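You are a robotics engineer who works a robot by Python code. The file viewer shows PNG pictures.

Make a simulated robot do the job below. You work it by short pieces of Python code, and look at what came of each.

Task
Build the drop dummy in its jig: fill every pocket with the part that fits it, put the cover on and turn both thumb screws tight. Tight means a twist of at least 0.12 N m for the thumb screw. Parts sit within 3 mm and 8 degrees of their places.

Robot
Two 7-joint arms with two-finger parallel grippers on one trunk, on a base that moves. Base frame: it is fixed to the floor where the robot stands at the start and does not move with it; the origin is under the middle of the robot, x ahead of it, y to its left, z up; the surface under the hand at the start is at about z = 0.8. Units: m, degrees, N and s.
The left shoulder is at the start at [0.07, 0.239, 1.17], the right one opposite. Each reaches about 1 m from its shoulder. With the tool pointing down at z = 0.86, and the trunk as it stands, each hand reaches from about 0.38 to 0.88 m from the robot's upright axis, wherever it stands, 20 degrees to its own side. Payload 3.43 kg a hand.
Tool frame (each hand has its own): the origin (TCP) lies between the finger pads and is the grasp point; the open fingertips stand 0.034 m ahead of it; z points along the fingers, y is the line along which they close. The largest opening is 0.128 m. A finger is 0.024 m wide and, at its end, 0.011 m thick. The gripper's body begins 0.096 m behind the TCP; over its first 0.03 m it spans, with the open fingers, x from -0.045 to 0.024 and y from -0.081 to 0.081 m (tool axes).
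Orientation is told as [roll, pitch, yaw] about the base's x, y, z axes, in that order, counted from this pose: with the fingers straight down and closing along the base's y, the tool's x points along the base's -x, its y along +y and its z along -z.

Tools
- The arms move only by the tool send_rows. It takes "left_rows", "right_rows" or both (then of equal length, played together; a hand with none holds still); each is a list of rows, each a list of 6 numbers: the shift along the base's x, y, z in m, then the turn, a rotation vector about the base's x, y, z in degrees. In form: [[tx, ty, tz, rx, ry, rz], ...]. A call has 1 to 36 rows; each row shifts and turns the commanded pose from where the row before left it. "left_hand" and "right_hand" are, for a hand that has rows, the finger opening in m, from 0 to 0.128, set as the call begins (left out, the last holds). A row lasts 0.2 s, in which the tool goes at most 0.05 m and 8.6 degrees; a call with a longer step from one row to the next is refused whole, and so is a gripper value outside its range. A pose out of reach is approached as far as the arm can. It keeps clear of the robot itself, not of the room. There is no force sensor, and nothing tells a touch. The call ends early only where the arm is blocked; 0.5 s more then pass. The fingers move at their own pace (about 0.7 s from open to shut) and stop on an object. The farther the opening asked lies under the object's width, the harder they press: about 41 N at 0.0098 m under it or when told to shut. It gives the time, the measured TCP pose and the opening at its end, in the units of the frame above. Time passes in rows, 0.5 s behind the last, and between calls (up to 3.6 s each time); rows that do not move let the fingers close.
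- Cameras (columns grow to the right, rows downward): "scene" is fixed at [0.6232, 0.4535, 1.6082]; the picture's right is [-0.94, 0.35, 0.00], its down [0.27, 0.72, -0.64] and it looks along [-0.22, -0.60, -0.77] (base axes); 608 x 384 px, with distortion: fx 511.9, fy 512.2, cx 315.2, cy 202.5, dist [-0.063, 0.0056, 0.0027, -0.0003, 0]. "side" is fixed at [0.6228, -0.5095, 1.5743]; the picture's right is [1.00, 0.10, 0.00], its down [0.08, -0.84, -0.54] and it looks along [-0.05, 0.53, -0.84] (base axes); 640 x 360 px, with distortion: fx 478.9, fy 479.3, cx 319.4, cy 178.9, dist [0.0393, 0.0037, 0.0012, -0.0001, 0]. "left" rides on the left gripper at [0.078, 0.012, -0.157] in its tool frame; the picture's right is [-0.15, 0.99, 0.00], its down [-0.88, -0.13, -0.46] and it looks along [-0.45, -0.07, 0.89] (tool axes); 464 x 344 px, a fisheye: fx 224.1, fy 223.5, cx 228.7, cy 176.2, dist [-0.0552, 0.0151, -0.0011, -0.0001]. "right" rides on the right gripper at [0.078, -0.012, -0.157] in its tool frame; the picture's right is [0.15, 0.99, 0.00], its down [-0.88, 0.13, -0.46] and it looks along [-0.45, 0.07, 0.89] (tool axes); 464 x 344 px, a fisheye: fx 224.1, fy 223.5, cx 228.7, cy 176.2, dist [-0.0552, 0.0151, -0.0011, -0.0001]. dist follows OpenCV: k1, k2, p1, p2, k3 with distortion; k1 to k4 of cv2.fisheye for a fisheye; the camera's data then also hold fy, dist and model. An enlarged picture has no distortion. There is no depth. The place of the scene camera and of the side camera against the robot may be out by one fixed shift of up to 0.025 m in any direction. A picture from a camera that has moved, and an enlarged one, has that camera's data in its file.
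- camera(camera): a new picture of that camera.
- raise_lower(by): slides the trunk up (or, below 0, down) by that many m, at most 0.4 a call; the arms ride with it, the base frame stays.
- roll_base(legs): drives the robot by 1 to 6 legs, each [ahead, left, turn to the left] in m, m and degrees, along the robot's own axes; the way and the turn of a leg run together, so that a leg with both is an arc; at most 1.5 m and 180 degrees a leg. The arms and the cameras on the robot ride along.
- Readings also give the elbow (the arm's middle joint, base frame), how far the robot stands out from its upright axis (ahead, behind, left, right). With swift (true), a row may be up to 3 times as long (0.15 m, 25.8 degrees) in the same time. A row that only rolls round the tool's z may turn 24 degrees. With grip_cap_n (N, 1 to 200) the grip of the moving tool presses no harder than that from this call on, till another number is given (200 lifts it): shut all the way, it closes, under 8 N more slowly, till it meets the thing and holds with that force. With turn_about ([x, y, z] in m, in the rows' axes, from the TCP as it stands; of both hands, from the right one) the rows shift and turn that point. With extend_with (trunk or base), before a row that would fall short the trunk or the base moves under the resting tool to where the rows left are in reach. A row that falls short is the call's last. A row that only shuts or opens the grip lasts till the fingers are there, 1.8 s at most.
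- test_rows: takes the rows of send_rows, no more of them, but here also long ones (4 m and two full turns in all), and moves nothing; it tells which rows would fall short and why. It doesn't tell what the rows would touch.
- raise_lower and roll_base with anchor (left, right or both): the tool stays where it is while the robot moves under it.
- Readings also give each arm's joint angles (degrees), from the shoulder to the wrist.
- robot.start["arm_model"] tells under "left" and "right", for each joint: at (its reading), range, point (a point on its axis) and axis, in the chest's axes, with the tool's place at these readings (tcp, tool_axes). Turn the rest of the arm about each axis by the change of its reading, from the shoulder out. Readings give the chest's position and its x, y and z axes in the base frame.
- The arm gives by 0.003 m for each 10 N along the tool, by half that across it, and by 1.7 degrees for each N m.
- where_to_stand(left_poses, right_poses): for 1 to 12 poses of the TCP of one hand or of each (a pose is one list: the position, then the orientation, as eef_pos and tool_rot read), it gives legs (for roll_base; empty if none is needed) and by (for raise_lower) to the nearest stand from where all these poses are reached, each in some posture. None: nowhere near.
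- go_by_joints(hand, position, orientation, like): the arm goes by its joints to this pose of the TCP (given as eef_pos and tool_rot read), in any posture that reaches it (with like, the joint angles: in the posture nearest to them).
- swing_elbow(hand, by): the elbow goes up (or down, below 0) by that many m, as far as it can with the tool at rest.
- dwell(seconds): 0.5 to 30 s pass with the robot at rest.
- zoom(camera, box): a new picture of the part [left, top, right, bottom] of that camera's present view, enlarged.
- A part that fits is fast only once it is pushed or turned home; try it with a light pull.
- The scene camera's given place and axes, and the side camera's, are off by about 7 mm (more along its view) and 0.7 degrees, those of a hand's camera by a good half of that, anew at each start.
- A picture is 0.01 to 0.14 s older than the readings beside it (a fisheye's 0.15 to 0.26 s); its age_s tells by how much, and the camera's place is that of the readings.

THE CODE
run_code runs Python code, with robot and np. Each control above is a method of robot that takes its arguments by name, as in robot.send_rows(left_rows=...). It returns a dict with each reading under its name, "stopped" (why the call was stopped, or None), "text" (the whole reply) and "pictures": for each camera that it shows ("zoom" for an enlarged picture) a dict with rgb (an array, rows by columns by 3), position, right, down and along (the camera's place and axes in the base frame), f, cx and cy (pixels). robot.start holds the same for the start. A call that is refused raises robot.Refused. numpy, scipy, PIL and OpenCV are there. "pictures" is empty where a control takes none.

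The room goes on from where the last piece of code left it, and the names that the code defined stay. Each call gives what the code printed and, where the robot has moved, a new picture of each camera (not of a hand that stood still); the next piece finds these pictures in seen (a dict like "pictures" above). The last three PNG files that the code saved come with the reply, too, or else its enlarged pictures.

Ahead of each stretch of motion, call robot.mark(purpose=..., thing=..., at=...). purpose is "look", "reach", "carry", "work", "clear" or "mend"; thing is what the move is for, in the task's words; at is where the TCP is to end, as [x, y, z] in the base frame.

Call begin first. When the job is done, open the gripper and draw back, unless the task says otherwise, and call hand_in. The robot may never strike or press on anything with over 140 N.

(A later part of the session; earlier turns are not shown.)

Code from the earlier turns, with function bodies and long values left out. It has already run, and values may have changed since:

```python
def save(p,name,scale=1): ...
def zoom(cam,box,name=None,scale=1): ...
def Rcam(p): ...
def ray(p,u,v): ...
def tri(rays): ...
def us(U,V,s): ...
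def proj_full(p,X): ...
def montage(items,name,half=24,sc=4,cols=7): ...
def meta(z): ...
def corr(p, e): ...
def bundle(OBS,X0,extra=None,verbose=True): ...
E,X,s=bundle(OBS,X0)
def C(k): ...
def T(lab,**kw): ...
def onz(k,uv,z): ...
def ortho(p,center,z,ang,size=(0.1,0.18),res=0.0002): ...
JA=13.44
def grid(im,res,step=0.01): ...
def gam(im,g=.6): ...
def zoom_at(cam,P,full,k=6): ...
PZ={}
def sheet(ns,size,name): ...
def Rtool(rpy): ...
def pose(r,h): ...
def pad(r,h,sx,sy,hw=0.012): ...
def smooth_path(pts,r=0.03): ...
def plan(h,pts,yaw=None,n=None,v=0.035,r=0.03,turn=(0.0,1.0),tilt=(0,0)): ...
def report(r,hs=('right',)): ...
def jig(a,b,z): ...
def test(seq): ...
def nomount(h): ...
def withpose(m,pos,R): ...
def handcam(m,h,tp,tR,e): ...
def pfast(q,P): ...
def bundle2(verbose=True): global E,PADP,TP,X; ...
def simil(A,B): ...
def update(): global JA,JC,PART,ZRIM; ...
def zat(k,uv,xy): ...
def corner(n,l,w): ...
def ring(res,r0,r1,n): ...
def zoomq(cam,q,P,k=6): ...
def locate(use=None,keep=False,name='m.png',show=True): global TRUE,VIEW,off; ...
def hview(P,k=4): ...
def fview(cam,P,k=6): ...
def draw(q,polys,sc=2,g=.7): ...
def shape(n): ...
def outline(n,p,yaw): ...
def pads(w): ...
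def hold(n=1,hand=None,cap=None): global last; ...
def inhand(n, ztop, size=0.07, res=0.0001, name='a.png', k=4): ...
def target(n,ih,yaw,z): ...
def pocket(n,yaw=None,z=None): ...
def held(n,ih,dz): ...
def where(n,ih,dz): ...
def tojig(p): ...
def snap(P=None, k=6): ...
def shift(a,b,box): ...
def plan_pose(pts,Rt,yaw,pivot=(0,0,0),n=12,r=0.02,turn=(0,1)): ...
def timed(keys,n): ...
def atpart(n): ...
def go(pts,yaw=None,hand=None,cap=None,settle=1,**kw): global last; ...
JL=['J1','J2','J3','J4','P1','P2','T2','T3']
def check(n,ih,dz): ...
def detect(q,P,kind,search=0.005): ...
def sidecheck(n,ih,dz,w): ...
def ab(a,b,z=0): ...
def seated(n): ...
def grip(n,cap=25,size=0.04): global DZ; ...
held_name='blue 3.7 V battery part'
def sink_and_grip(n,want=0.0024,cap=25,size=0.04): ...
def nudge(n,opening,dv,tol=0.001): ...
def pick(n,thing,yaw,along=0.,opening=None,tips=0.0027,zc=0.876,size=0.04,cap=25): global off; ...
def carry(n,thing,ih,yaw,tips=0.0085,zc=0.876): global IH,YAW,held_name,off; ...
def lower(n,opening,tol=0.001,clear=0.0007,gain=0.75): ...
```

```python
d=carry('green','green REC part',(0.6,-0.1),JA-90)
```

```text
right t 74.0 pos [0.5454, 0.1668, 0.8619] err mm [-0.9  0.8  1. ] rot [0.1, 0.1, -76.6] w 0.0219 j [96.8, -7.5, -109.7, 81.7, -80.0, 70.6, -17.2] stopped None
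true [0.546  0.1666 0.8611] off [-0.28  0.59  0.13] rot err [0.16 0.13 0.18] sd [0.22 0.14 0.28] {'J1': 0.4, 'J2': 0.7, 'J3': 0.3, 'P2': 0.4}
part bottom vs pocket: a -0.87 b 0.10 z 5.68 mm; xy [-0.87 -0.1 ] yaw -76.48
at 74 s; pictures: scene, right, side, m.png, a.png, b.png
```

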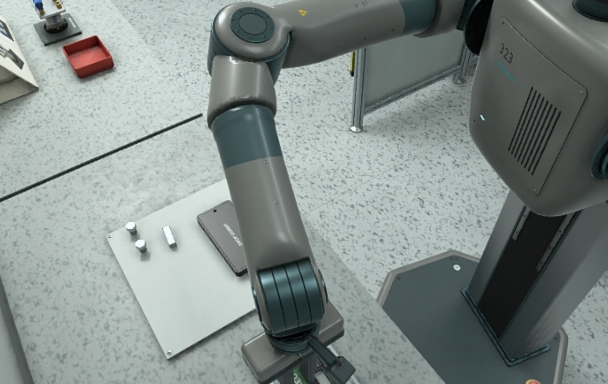

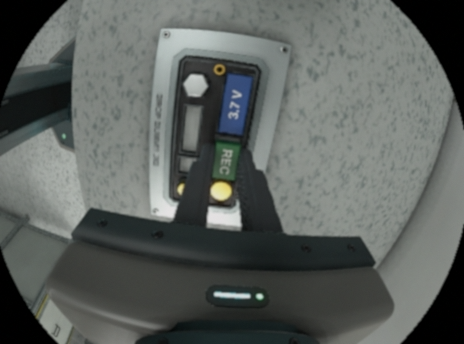

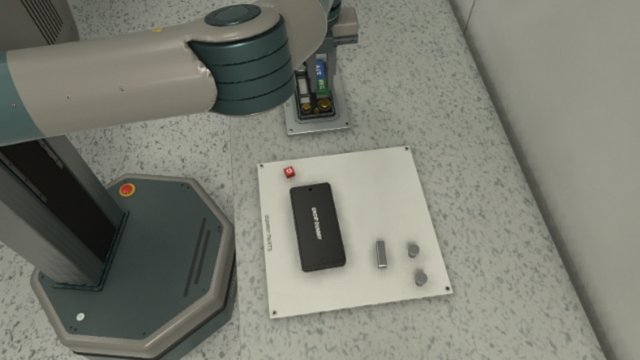

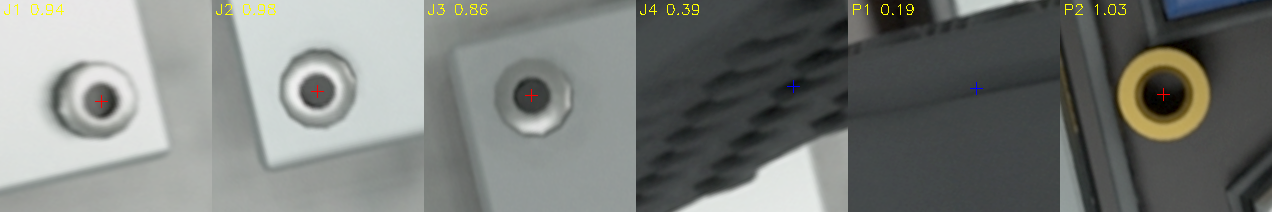

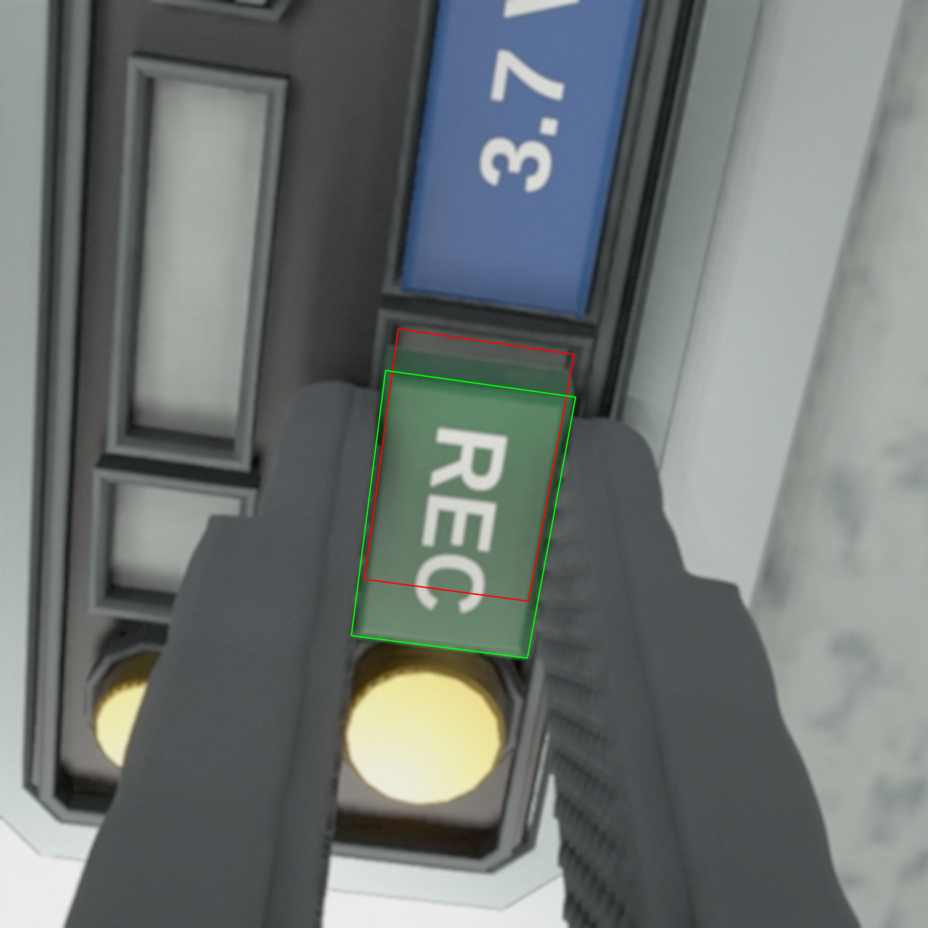

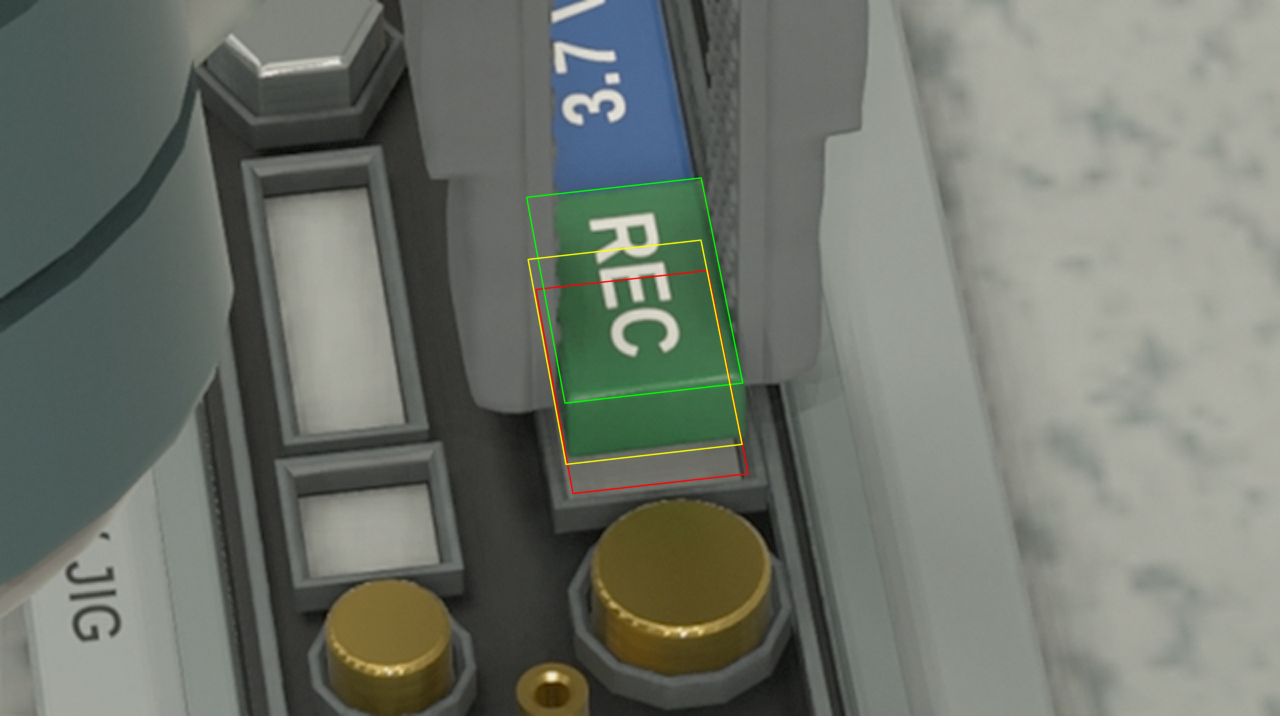

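```python
lower('green',0.029)
```

```text
part bottom vs pocket: a -0.87 b 0.10 z 5.68 mm; xy [-0.87 -0.1 ] yaw -76.48
right t 75.3 pos [0.5443, 0.1672, 0.8527] err mm [-2.6  1.1 -0. ] rot [0.1, 0.1, -76.6] w 0.0219 j [96.1, -7.6, -110.1, 81.5, -80.6, 70.0, -17.1] stopped None
true [0.5465 0.1665 0.853 ] off [-0.47  0.46  0.33] rot err [0.24 0.12 0.17] sd [0.18 0.12 0.26] {'J1': 0.3, 'J2': 0.6, 'J3': 0.2, 'P2': 0.3}
part bottom vs pocket: a -0.42 b -0.02 z -2.35 mm; xy [-0.4  -0.11] yaw -76.48
right t 75.9 pos [0.5439, 0.1672, 0.8525] err mm [-3.   1.1 -0.2] rot [0.1, 0.1, -76.6] w 0.0292 j [96.1, -7.7, -110.1, 81.4, -80.5, 70.2, -17.1] stopped None
true [0.5456 0.1664 0.8531] off [-1.36  0.32  0.42] rot err [ 0.19 -0.29  0.16] sd [0.23 0.13 0.28] {'J1': 0.6, 'J2': 1.2, 'J3': 0.6, 'P2': 1.1}
released
at 76 s; pictures: scene, right, side, a.png, b.png
```

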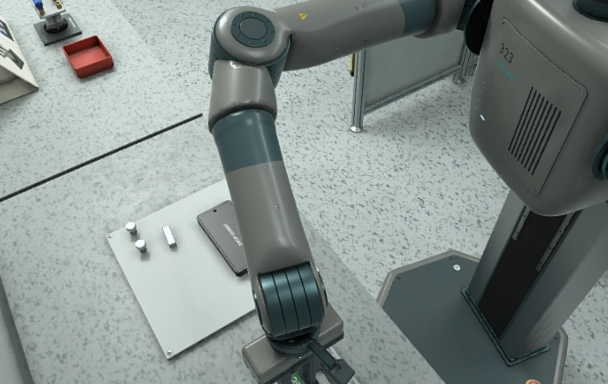

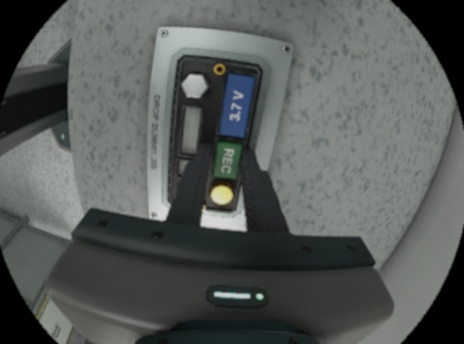

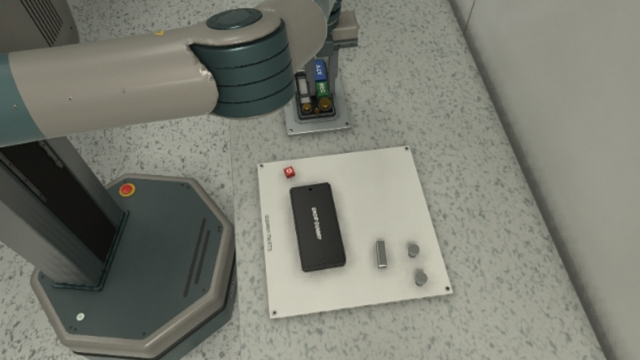

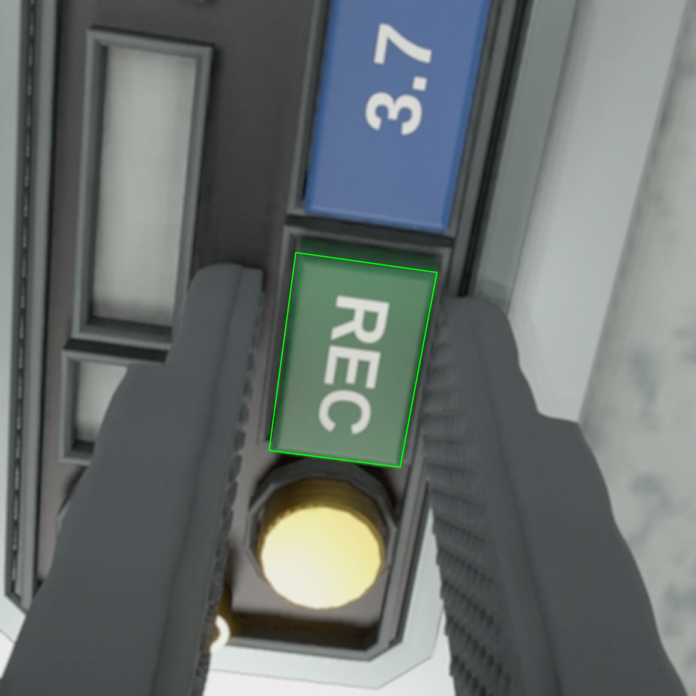

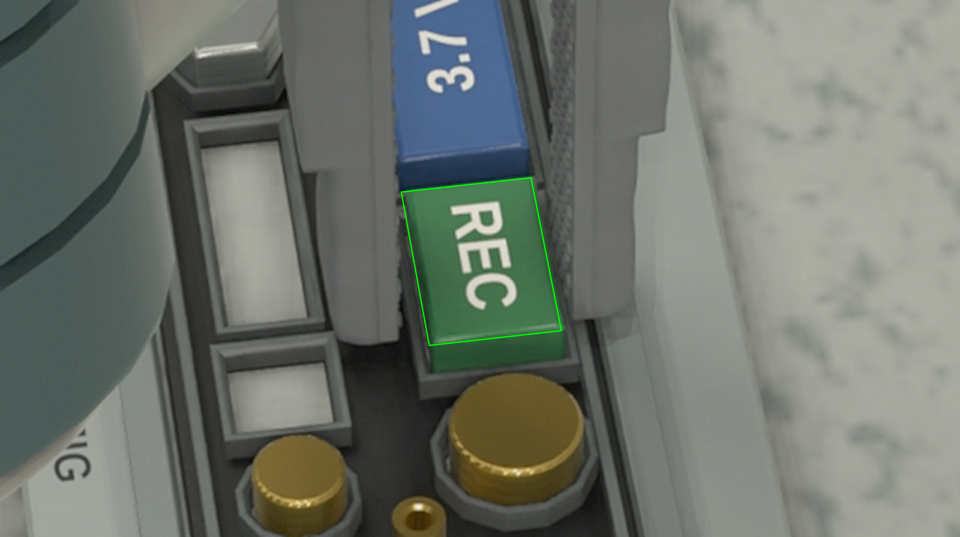

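```python
OFFJ=np.array([0.0001,0.0007,-0.0001]);OFFT=np.array([0.0002,0.001,0.0004])
pick('red','red G cube',PART['red'][1],size=0.032)
```

```text
right t 78.5 pos [0.4995, -0.0407, 0.8451] err mm [-4.3 -0.5  0.9] rot [-0.1, -0.2, -60.1] w 0.0288 j [98.9, 18.9, -115.5, 113.8, -91.5, 66.1, -26.6] stopped None
true [ 0.5019 -0.0401  0.846 ] off [-1.86  0.18  1.77] rot err [-0.35 -0.1   0.05] sd [0.09 0.13 0.19] {'J1': 0.7, 'J4': 0.3, 'P1': 0.4, 'T2': 0.5, 'T3': 0.2, 'H2': 0.3}
part in hand axes: along 0.32 across 2.19; tips over tray 4.07
right t 79.5 pos [0.4998, -0.0405, 0.8451] err mm [-4.  -0.3  0.9] rot [-0.2, -0.2, -60.1] w 0.0163 j [98.9, 18.8, -115.5, 113.6, -91.2, 66.2, -26.8] stopped None
true [ 0.5016 -0.0408  0.8452] off [-2.23 -0.51  0.94] rot err [-0.13 -0.01  0.06] sd [0.1  0.21 0.43] {'J1': 0.5, 'J4': 0.1, 'P1': 0.6, 'T2': 0.1, 'T3': 0.1}
DZ 0.0375 along -0.10
at 80 s; pictures: scene, right, side, m.png, a.png, b.png
```

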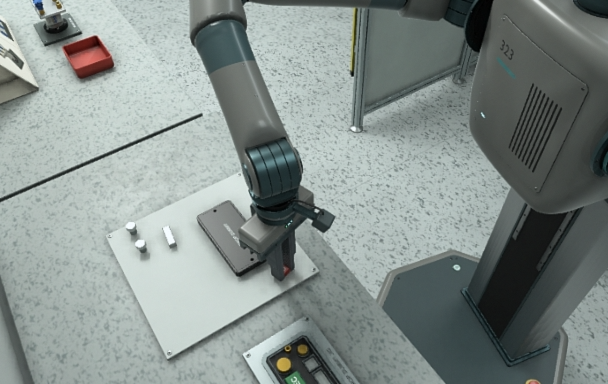

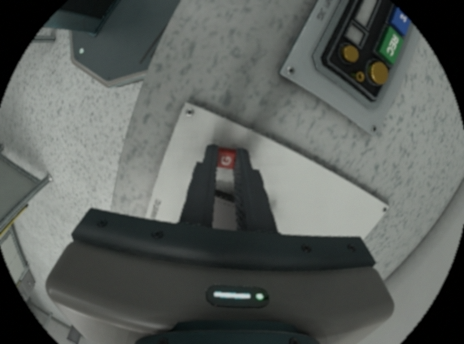

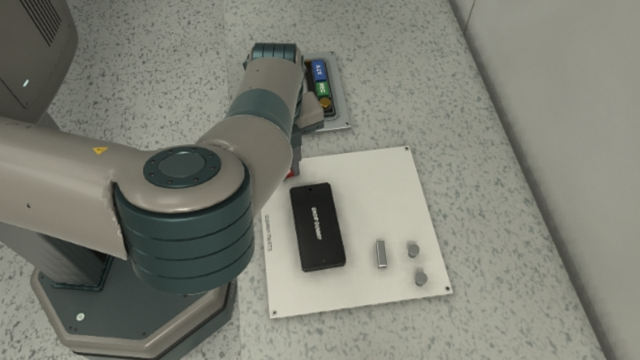

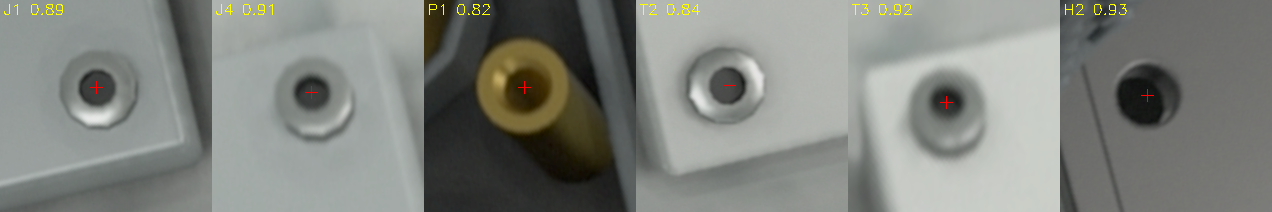

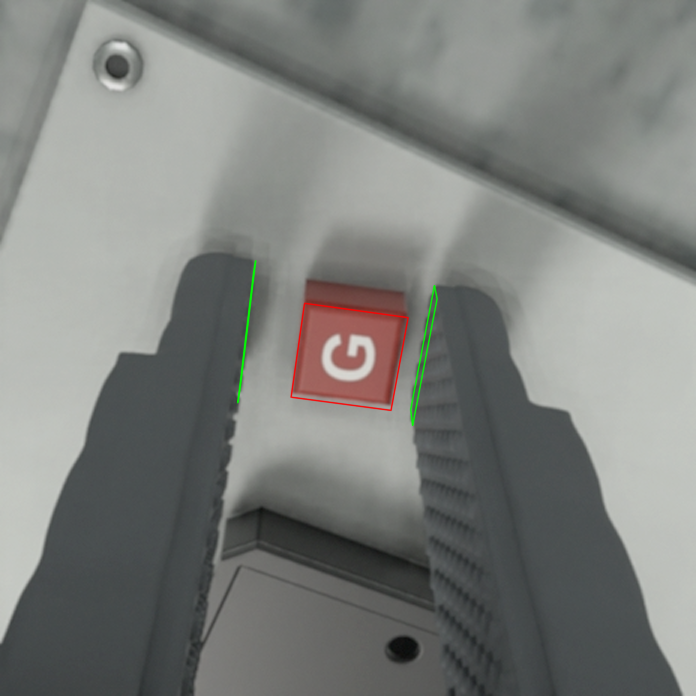

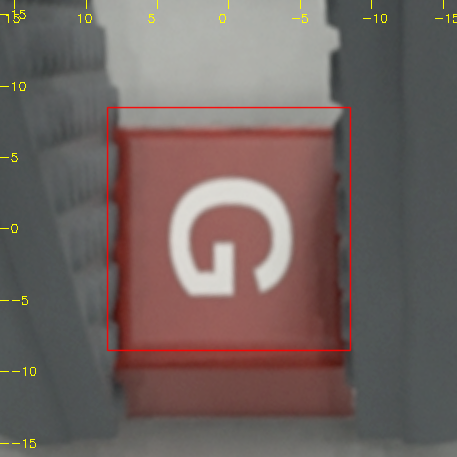

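```python
d=carry('red','red G cube',(-1.25,-0.15),JA-90,zc=0.873)
```

```text
right t 82.1 pos [0.5142, 0.14, 0.8608] err mm [-0.2  2.   0.1] rot [0.2, 0.1, -76.4] w 0.0163 j [97.7, -3.8, -110.2, 91.7, -82.6, 69.0, -10.8] stopped None
true [0.515  0.1393 0.8605] off [ 0.66  1.24 -0.22] rot err [ 0.21 -0.15  0.31] sd [0.27 0.17 0.3 ] {'J2': 0.8, 'J3': 0.7, 'J4': 0.6, 'P2': 1.5}
part bottom vs pocket: a 0.79 b 0.50 z 5.15 mm; xy [0.65 0.67] yaw -76.34
at 82 s; pictures: scene, right, side, m.png, a.png, b.png
```

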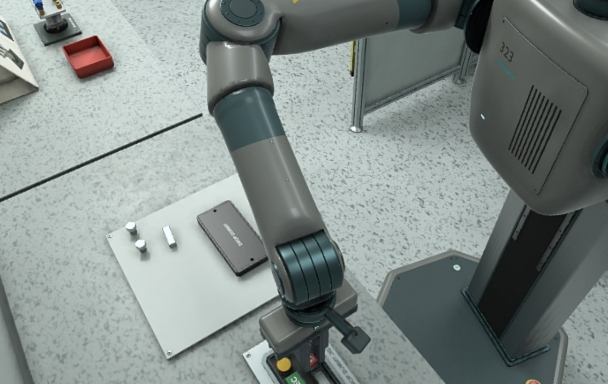

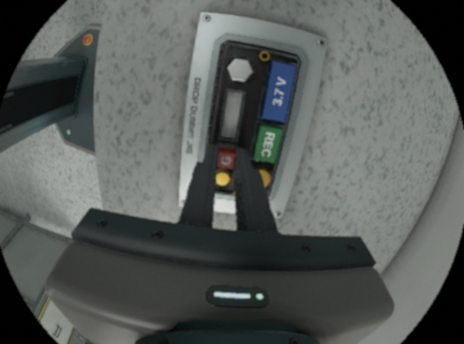

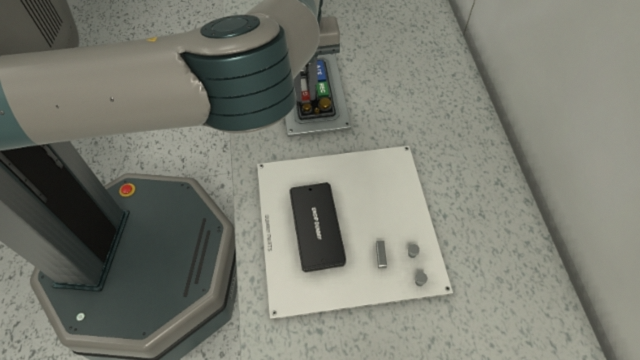

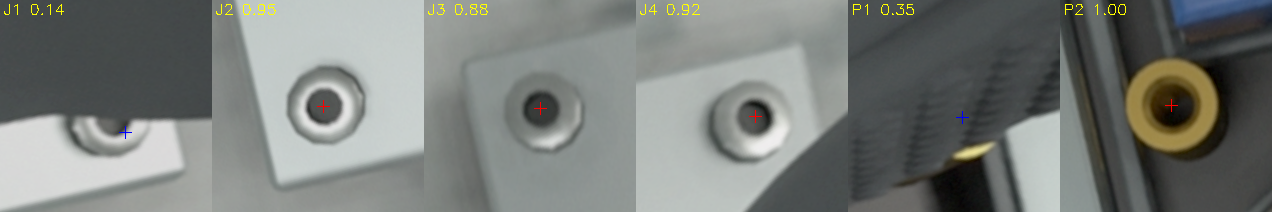

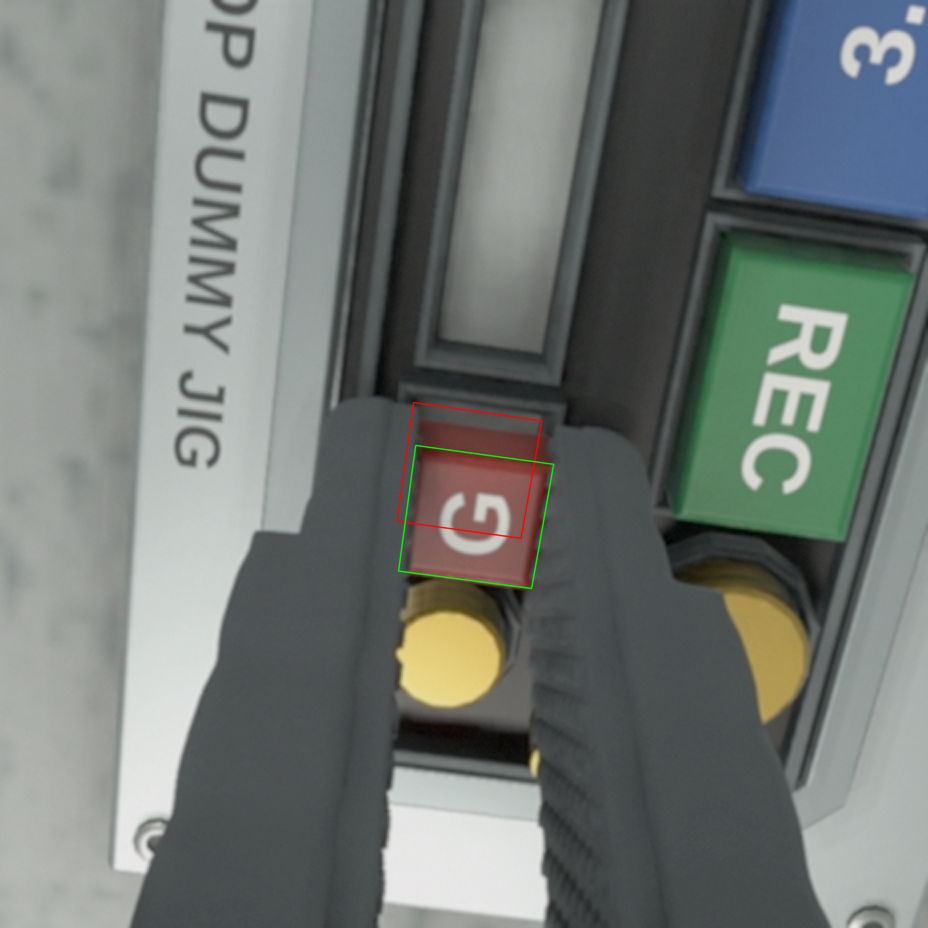

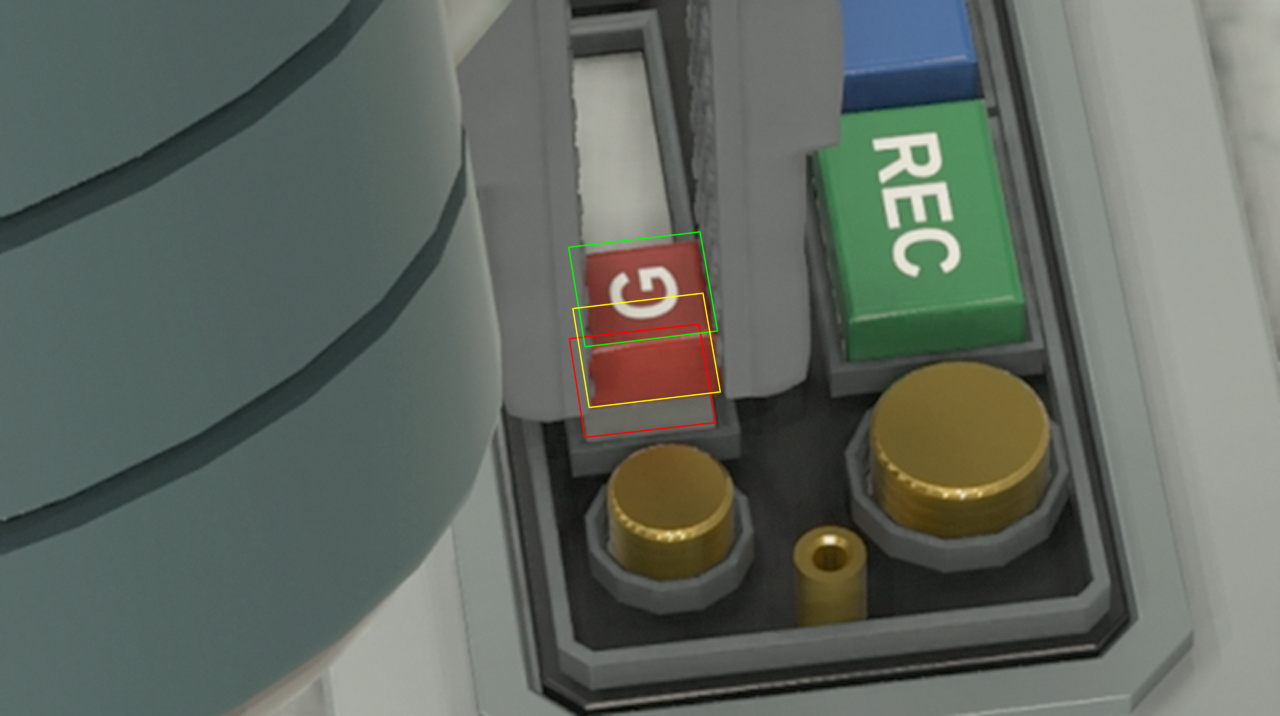

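```python
lower('red',0.023,gain=0.65,clear=0.001)
```

```text
part bottom vs pocket: a 0.79 b 0.50 z 5.15 mm; xy [0.65 0.67] yaw -76.34
right t 83.3 pos [0.5143, 0.1389, 0.8557] err mm [0.4 1.3 2.3] rot [0.2, 0.2, -76.4] w 0.0163 j [97.3, -3.7, -110.6, 91.9, -83.3, 68.5, -10.5] stopped None
true [0.514  0.1387 0.8549] off [0.11 1.05 1.54] rot err [ 0.29 -0.08  0.29] sd [0.24 0.16 0.29] {'J2': 0.8, 'J3': 0.7, 'J4': 0.6, 'P2': 1.3}
part bottom vs pocket: a -0.33 b 0.19 z -0.48 mm; xy [-0.37  0.1 ] yaw -76.36
part bottom vs pocket: a -0.33 b 0.19 z -0.48 mm; xy [-0.37  0.1 ] yaw -76.36
NOT released
at 83 s; pictures: scene, right, side, a.png, b.png
```

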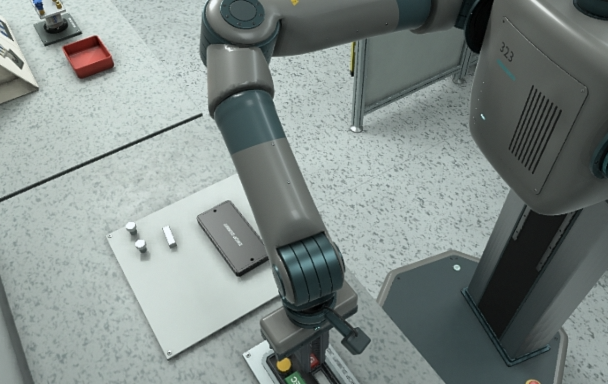

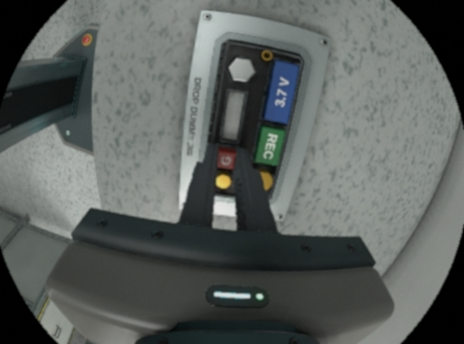

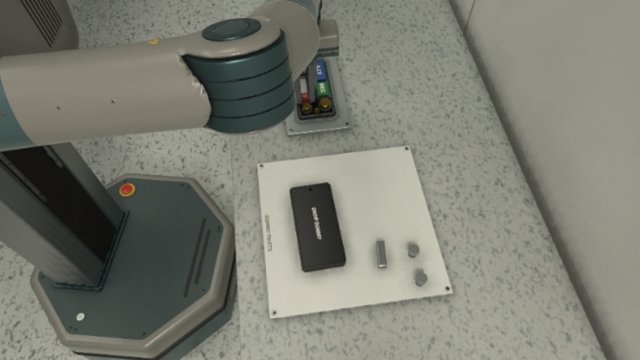

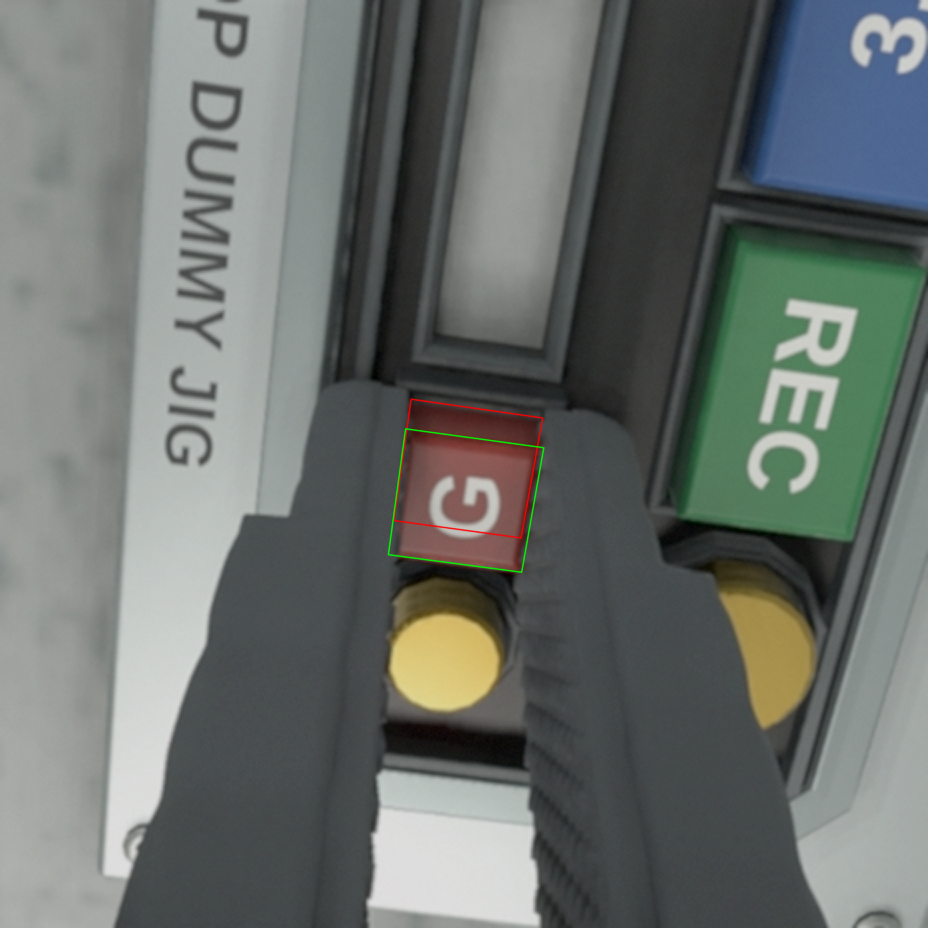

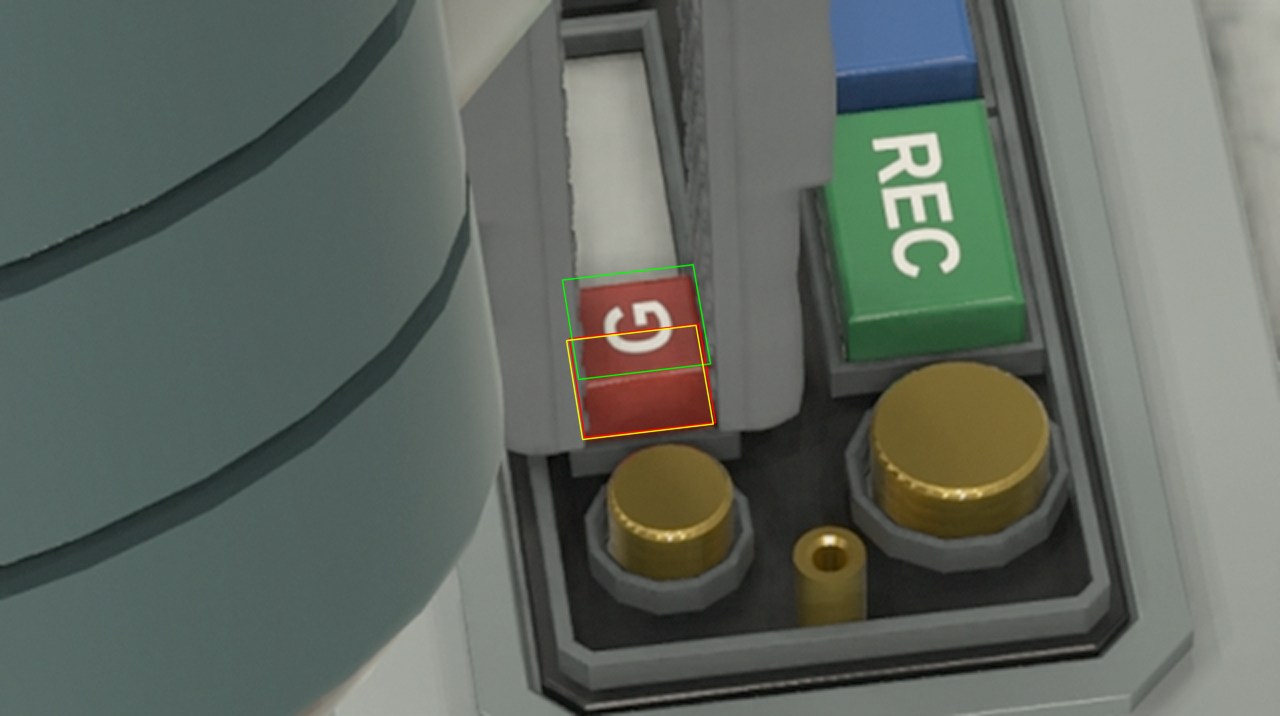

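```python
robot.mark(purpose='clear',thing=held_name,at=(TRUE[0]+[0,0,0.021]).tolist())
hold(1,hand=0.023);locate(JL,show=False);seated('red')
```

```text
right t 83.9 pos [0.5131, 0.1389, 0.8519] err mm [-0.8  1.3 -1.5] rot [-0.2, -0.2, -76.4] w 0.0229 j [97.1, -4.0, -110.7, 91.5, -83.0, 68.9, -10.7] stopped None
true [0.5126 0.138  0.8524] off [-1.3   0.4  -0.92] rot err [-0.02 -0.1   0.08] sd [0.32 0.18 0.82] {'J2': 0.2, 'J3': 0.2, 'P2': 0.2}
at 84 s; pictures: scene, right, side, a.png, b.png
```

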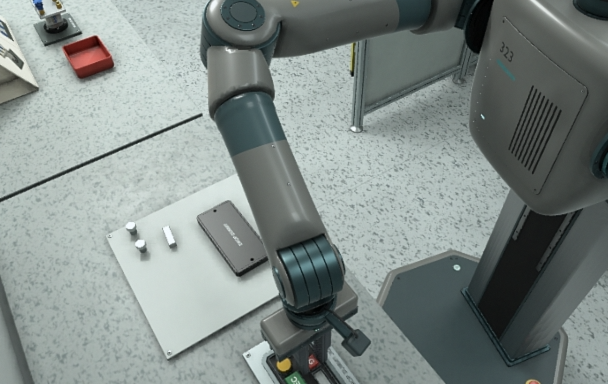

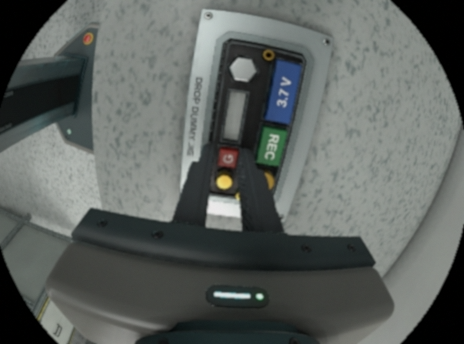

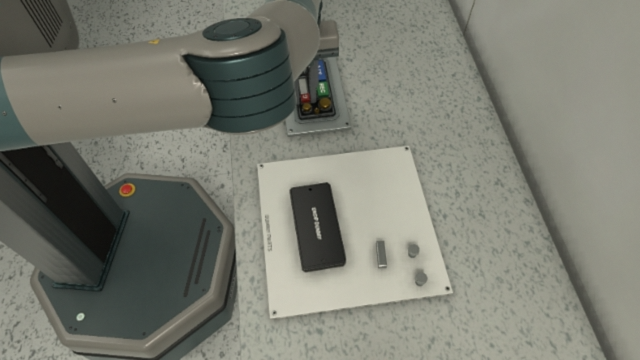

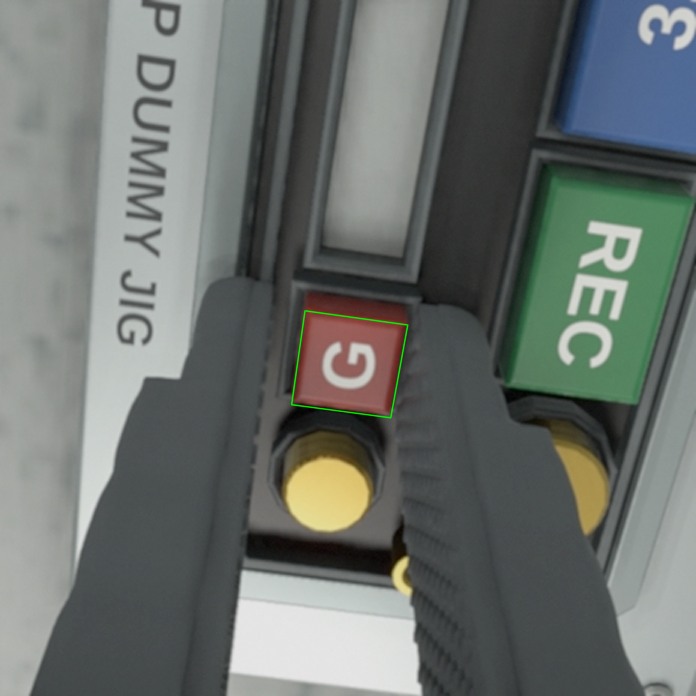

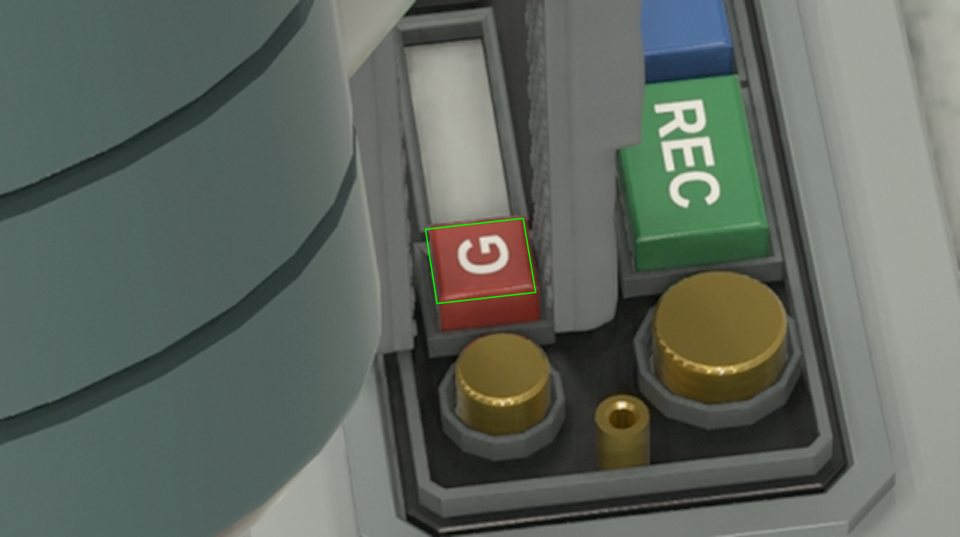

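```python
pick('bar','steel bar part',PART['bar'][1],size=0.056)
```

```text
right t 87.6 pos [0.68, -0.1883, 0.843] err mm [ 0.1  2.5 -1.2] rot [-0.1, 0.1, -83.3] w 0.0229 j [95.6, 29.3, -113.9, 84.1, -82.5, 69.4, -44.2] stopped None
true [ 0.6799 -0.1894  0.8446] off [0.01 1.43 0.37] rot err [0.18 0.08 0.22] sd [0.17 0.15 0.13] {'T1': 0.6, 'T4': 0.1, 'H1': 0.6, 'H2': 0.5}
part in hand axes: along 0.45 across 0.14; tips over tray 2.67
right t 88.6 pos [0.6802, -0.188, 0.8428] err mm [ 0.3  2.8 -1.4] rot [-0.2, -0.1, -83.3] w 0.0131 j [95.7, 29.2, -114.0, 84.2, -82.7, 69.5, -44.0] stopped None
true [ 0.6795 -0.1889  0.8437] off [-0.43  1.86 -0.52] rot err [-0.11 -0.23  0.24] sd [0.17 0.15 0.13] {'T1': 0.6, 'T4': 0.1, 'H1': 0.6, 'H2': 0.5}
DZ 0.036 along 0.92
at 89 s; pictures: scene, right, side, m.png, a.png, b.png
```

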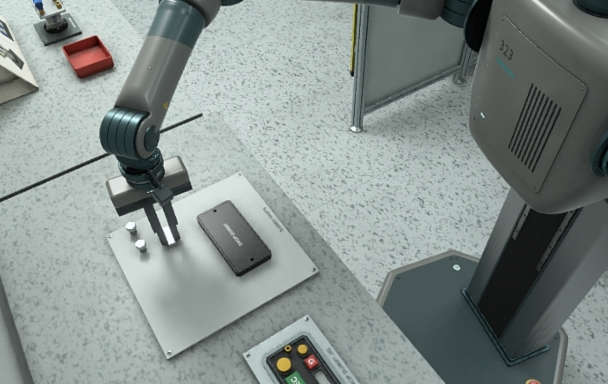

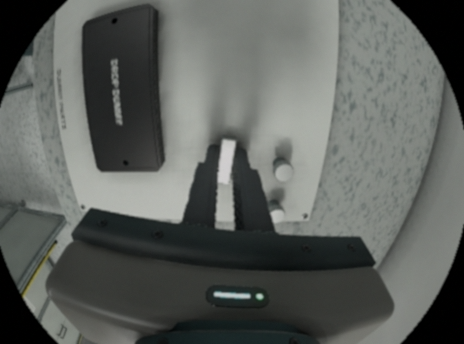

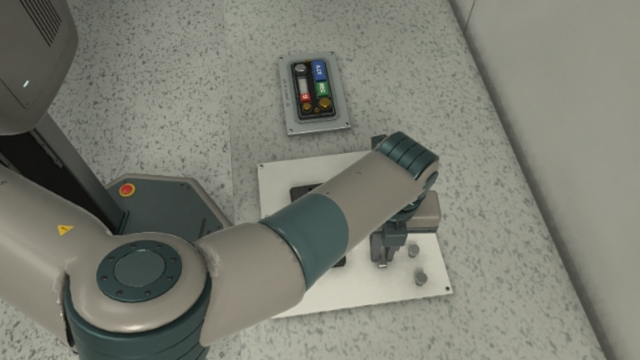

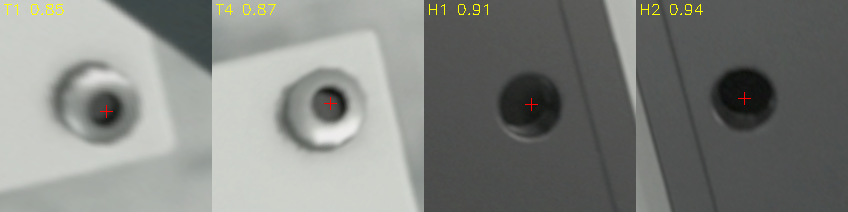

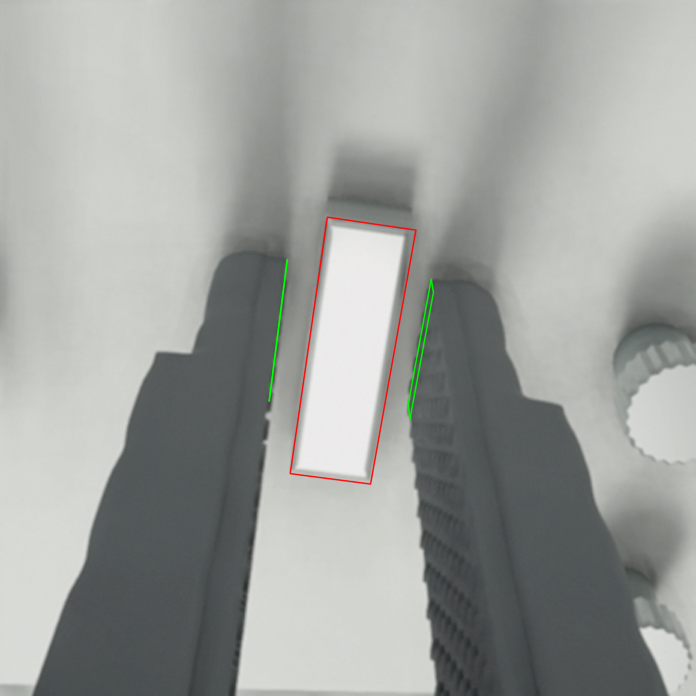

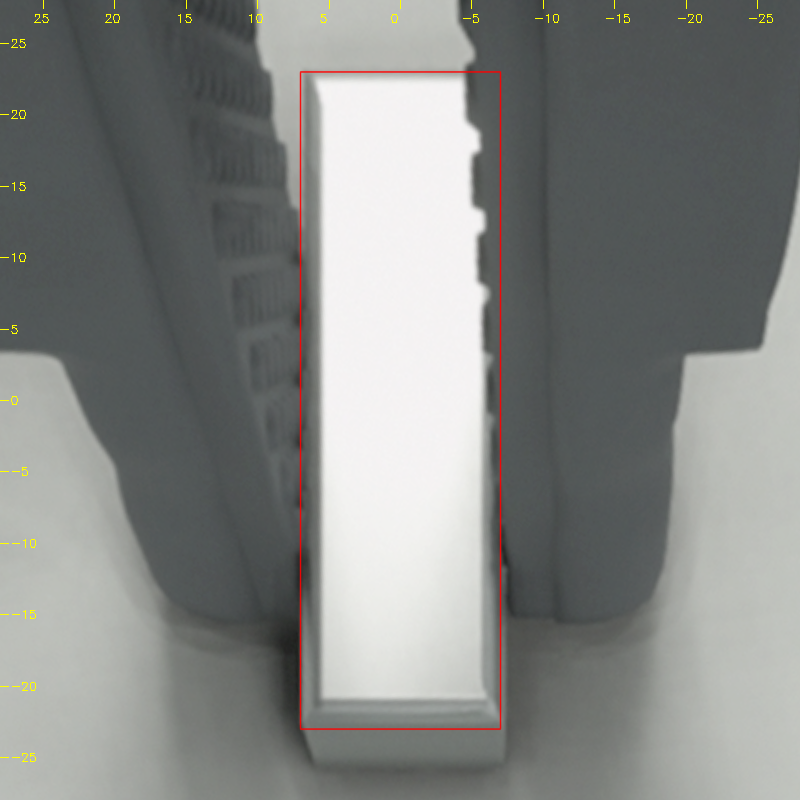

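```python
SV=[hview(PART['sA'][0]-[0,0,.008],6),fview('scene',PART['sA'][0]-[0,0,.008],10),corr(PZ['sA','side'],E['side'])]
d=carry('bar','steel bar part',(0.5,-0.15),JA-90)
```

```text
right t 93.0 pos [0.5032, 0.1798, 0.8606] err mm [-1.7  2.1 -0.1] rot [0.0, 0.1, -76.6] w 0.0131 j [96.7, -8.8, -109.0, 87.2, -82.2, 70.2, -9.8] stopped None
true [0.5035 0.1791 0.8593] off [-1.42  1.42 -1.47] rot err [ 0.35 -0.27 -0.07] sd [0.26 0.27 0.73] {'J2': 0.5, 'J3': 0.4, 'P2': 0.6}
part bottom vs pocket: a -1.10 b 1.22 z 5.35 mm; xy [-1.35  0.93] yaw -76.72
at 93 s; pictures: scene, right, side, m.png, a.png, b.png
```

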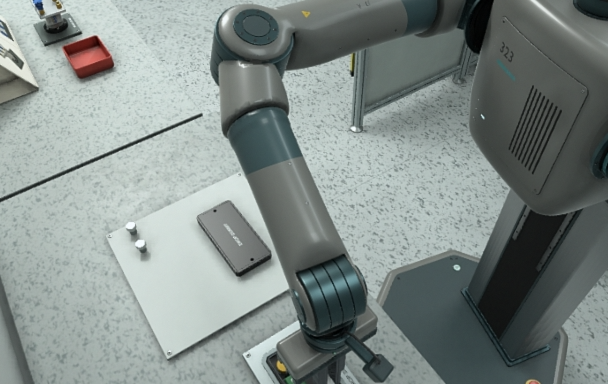

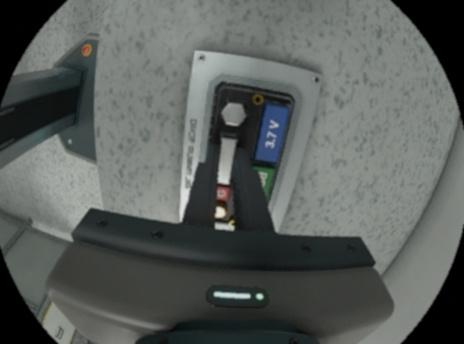

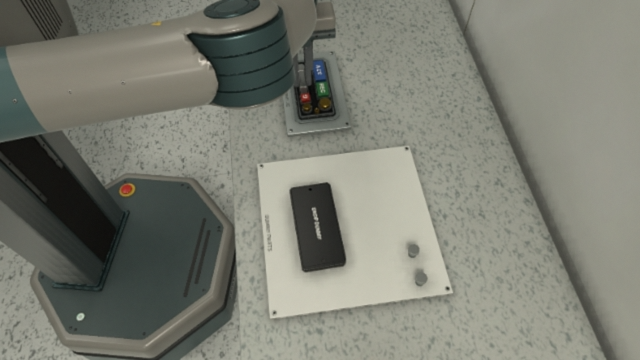

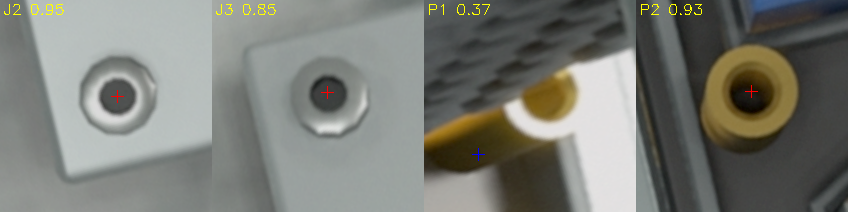

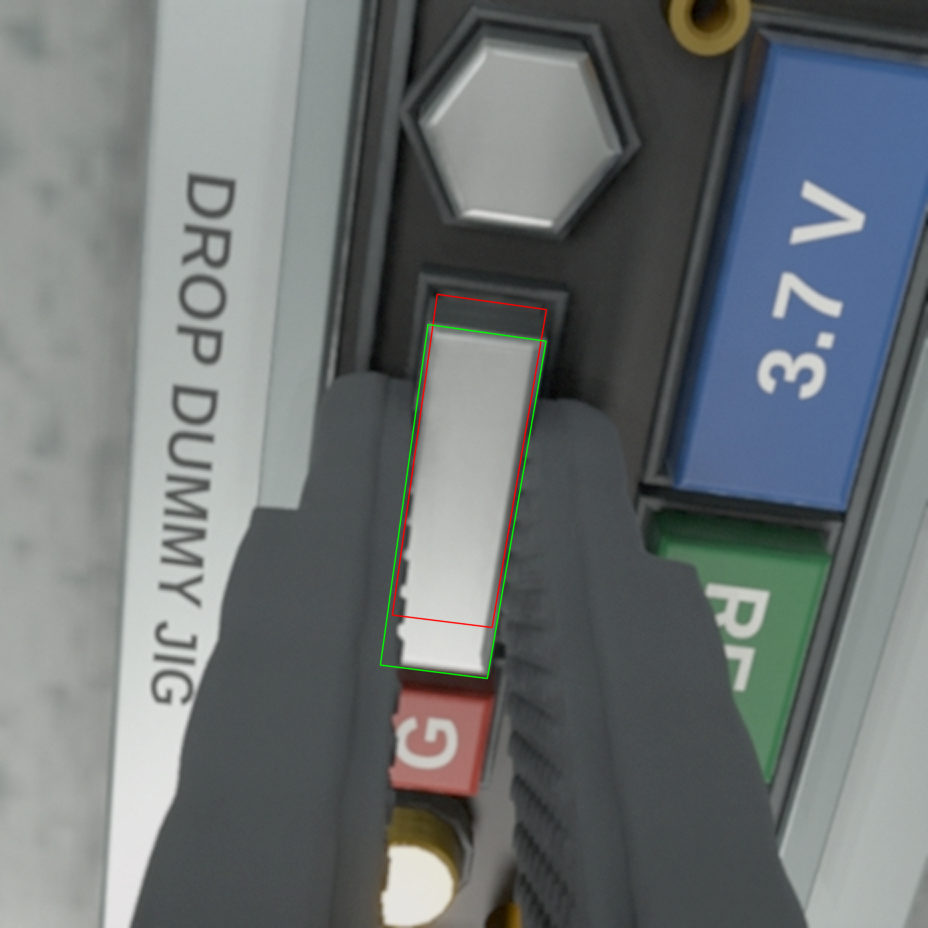

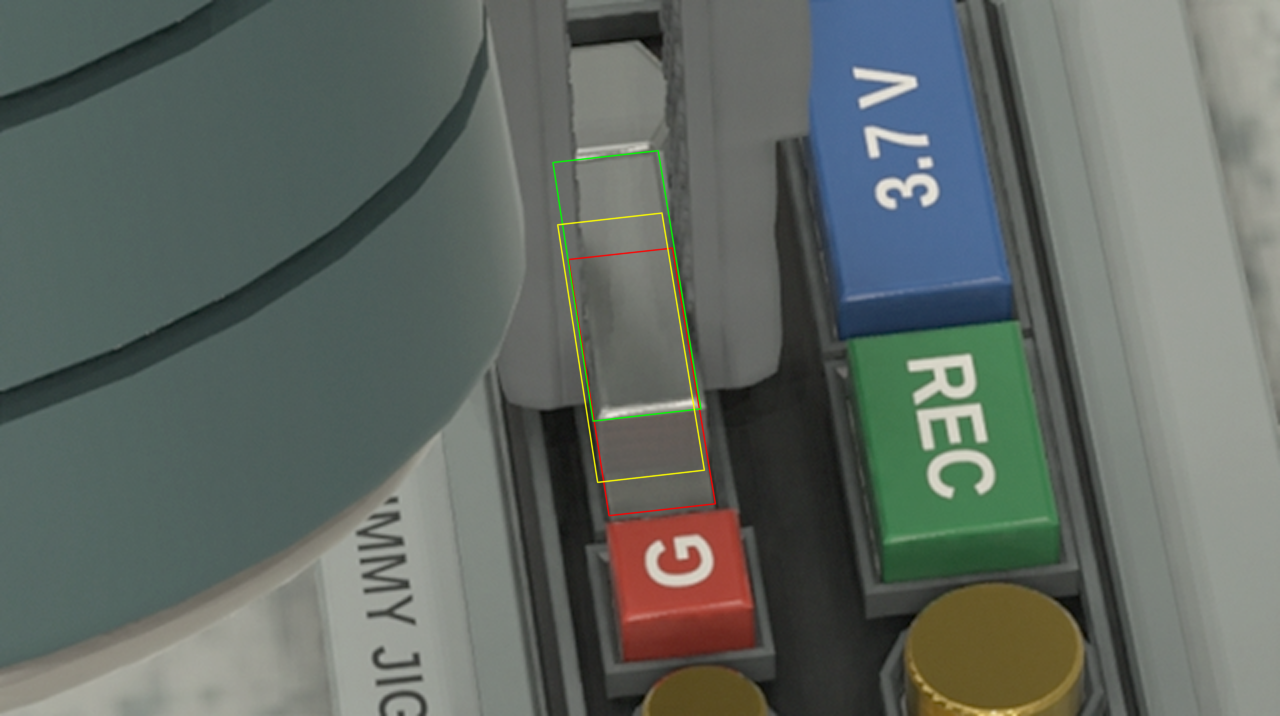

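```python
lower('bar',0.021,gain=0.75,clear=0.0001)
```

```text
part bottom vs pocket: a -1.10 b 1.22 z 5.35 mm; xy [-1.35  0.93] yaw -76.72
right t 94.3 pos [0.5052, 0.1794, 0.8525] err mm [-0.8  2.4 -1.2] rot [0.0, 0.1, -76.6] w 0.0131 j [96.1, -8.8, -109.5, 86.9, -82.7, 69.9, -10.0] stopped None
true [0.5055 0.178  0.8522] off [-0.46  1.06 -1.48] rot err [ 0.47 -0.23 -0.06] sd [0.23 0.24 0.75] {'J2': 0.5, 'J3': 0.4, 'P2': 0.6}
part bottom vs pocket: a 0.58 b -0.18 z -1.70 mm; xy [ 0.6  -0.04] yaw -76.71
right t 94.9 pos [0.505, 0.1798, 0.8525] err mm [-1.   2.8 -1.2] rot [0.0, 0.0, -76.6] w 0.0212 j [96.1, -8.9, -109.4, 86.8, -82.6, 69.9, -10.1] stopped None
true [0.5056 0.1784 0.8526] off [-0.37  1.42 -1.09] rot err [ 0.27  0.07 -0.05] sd [0.22 0.22 0.69] {'J2': 0.3, 'J3': 0.3, 'P2': 0.4}
released
at 95 s; pictures: scene, right, side, a.png, b.png
```

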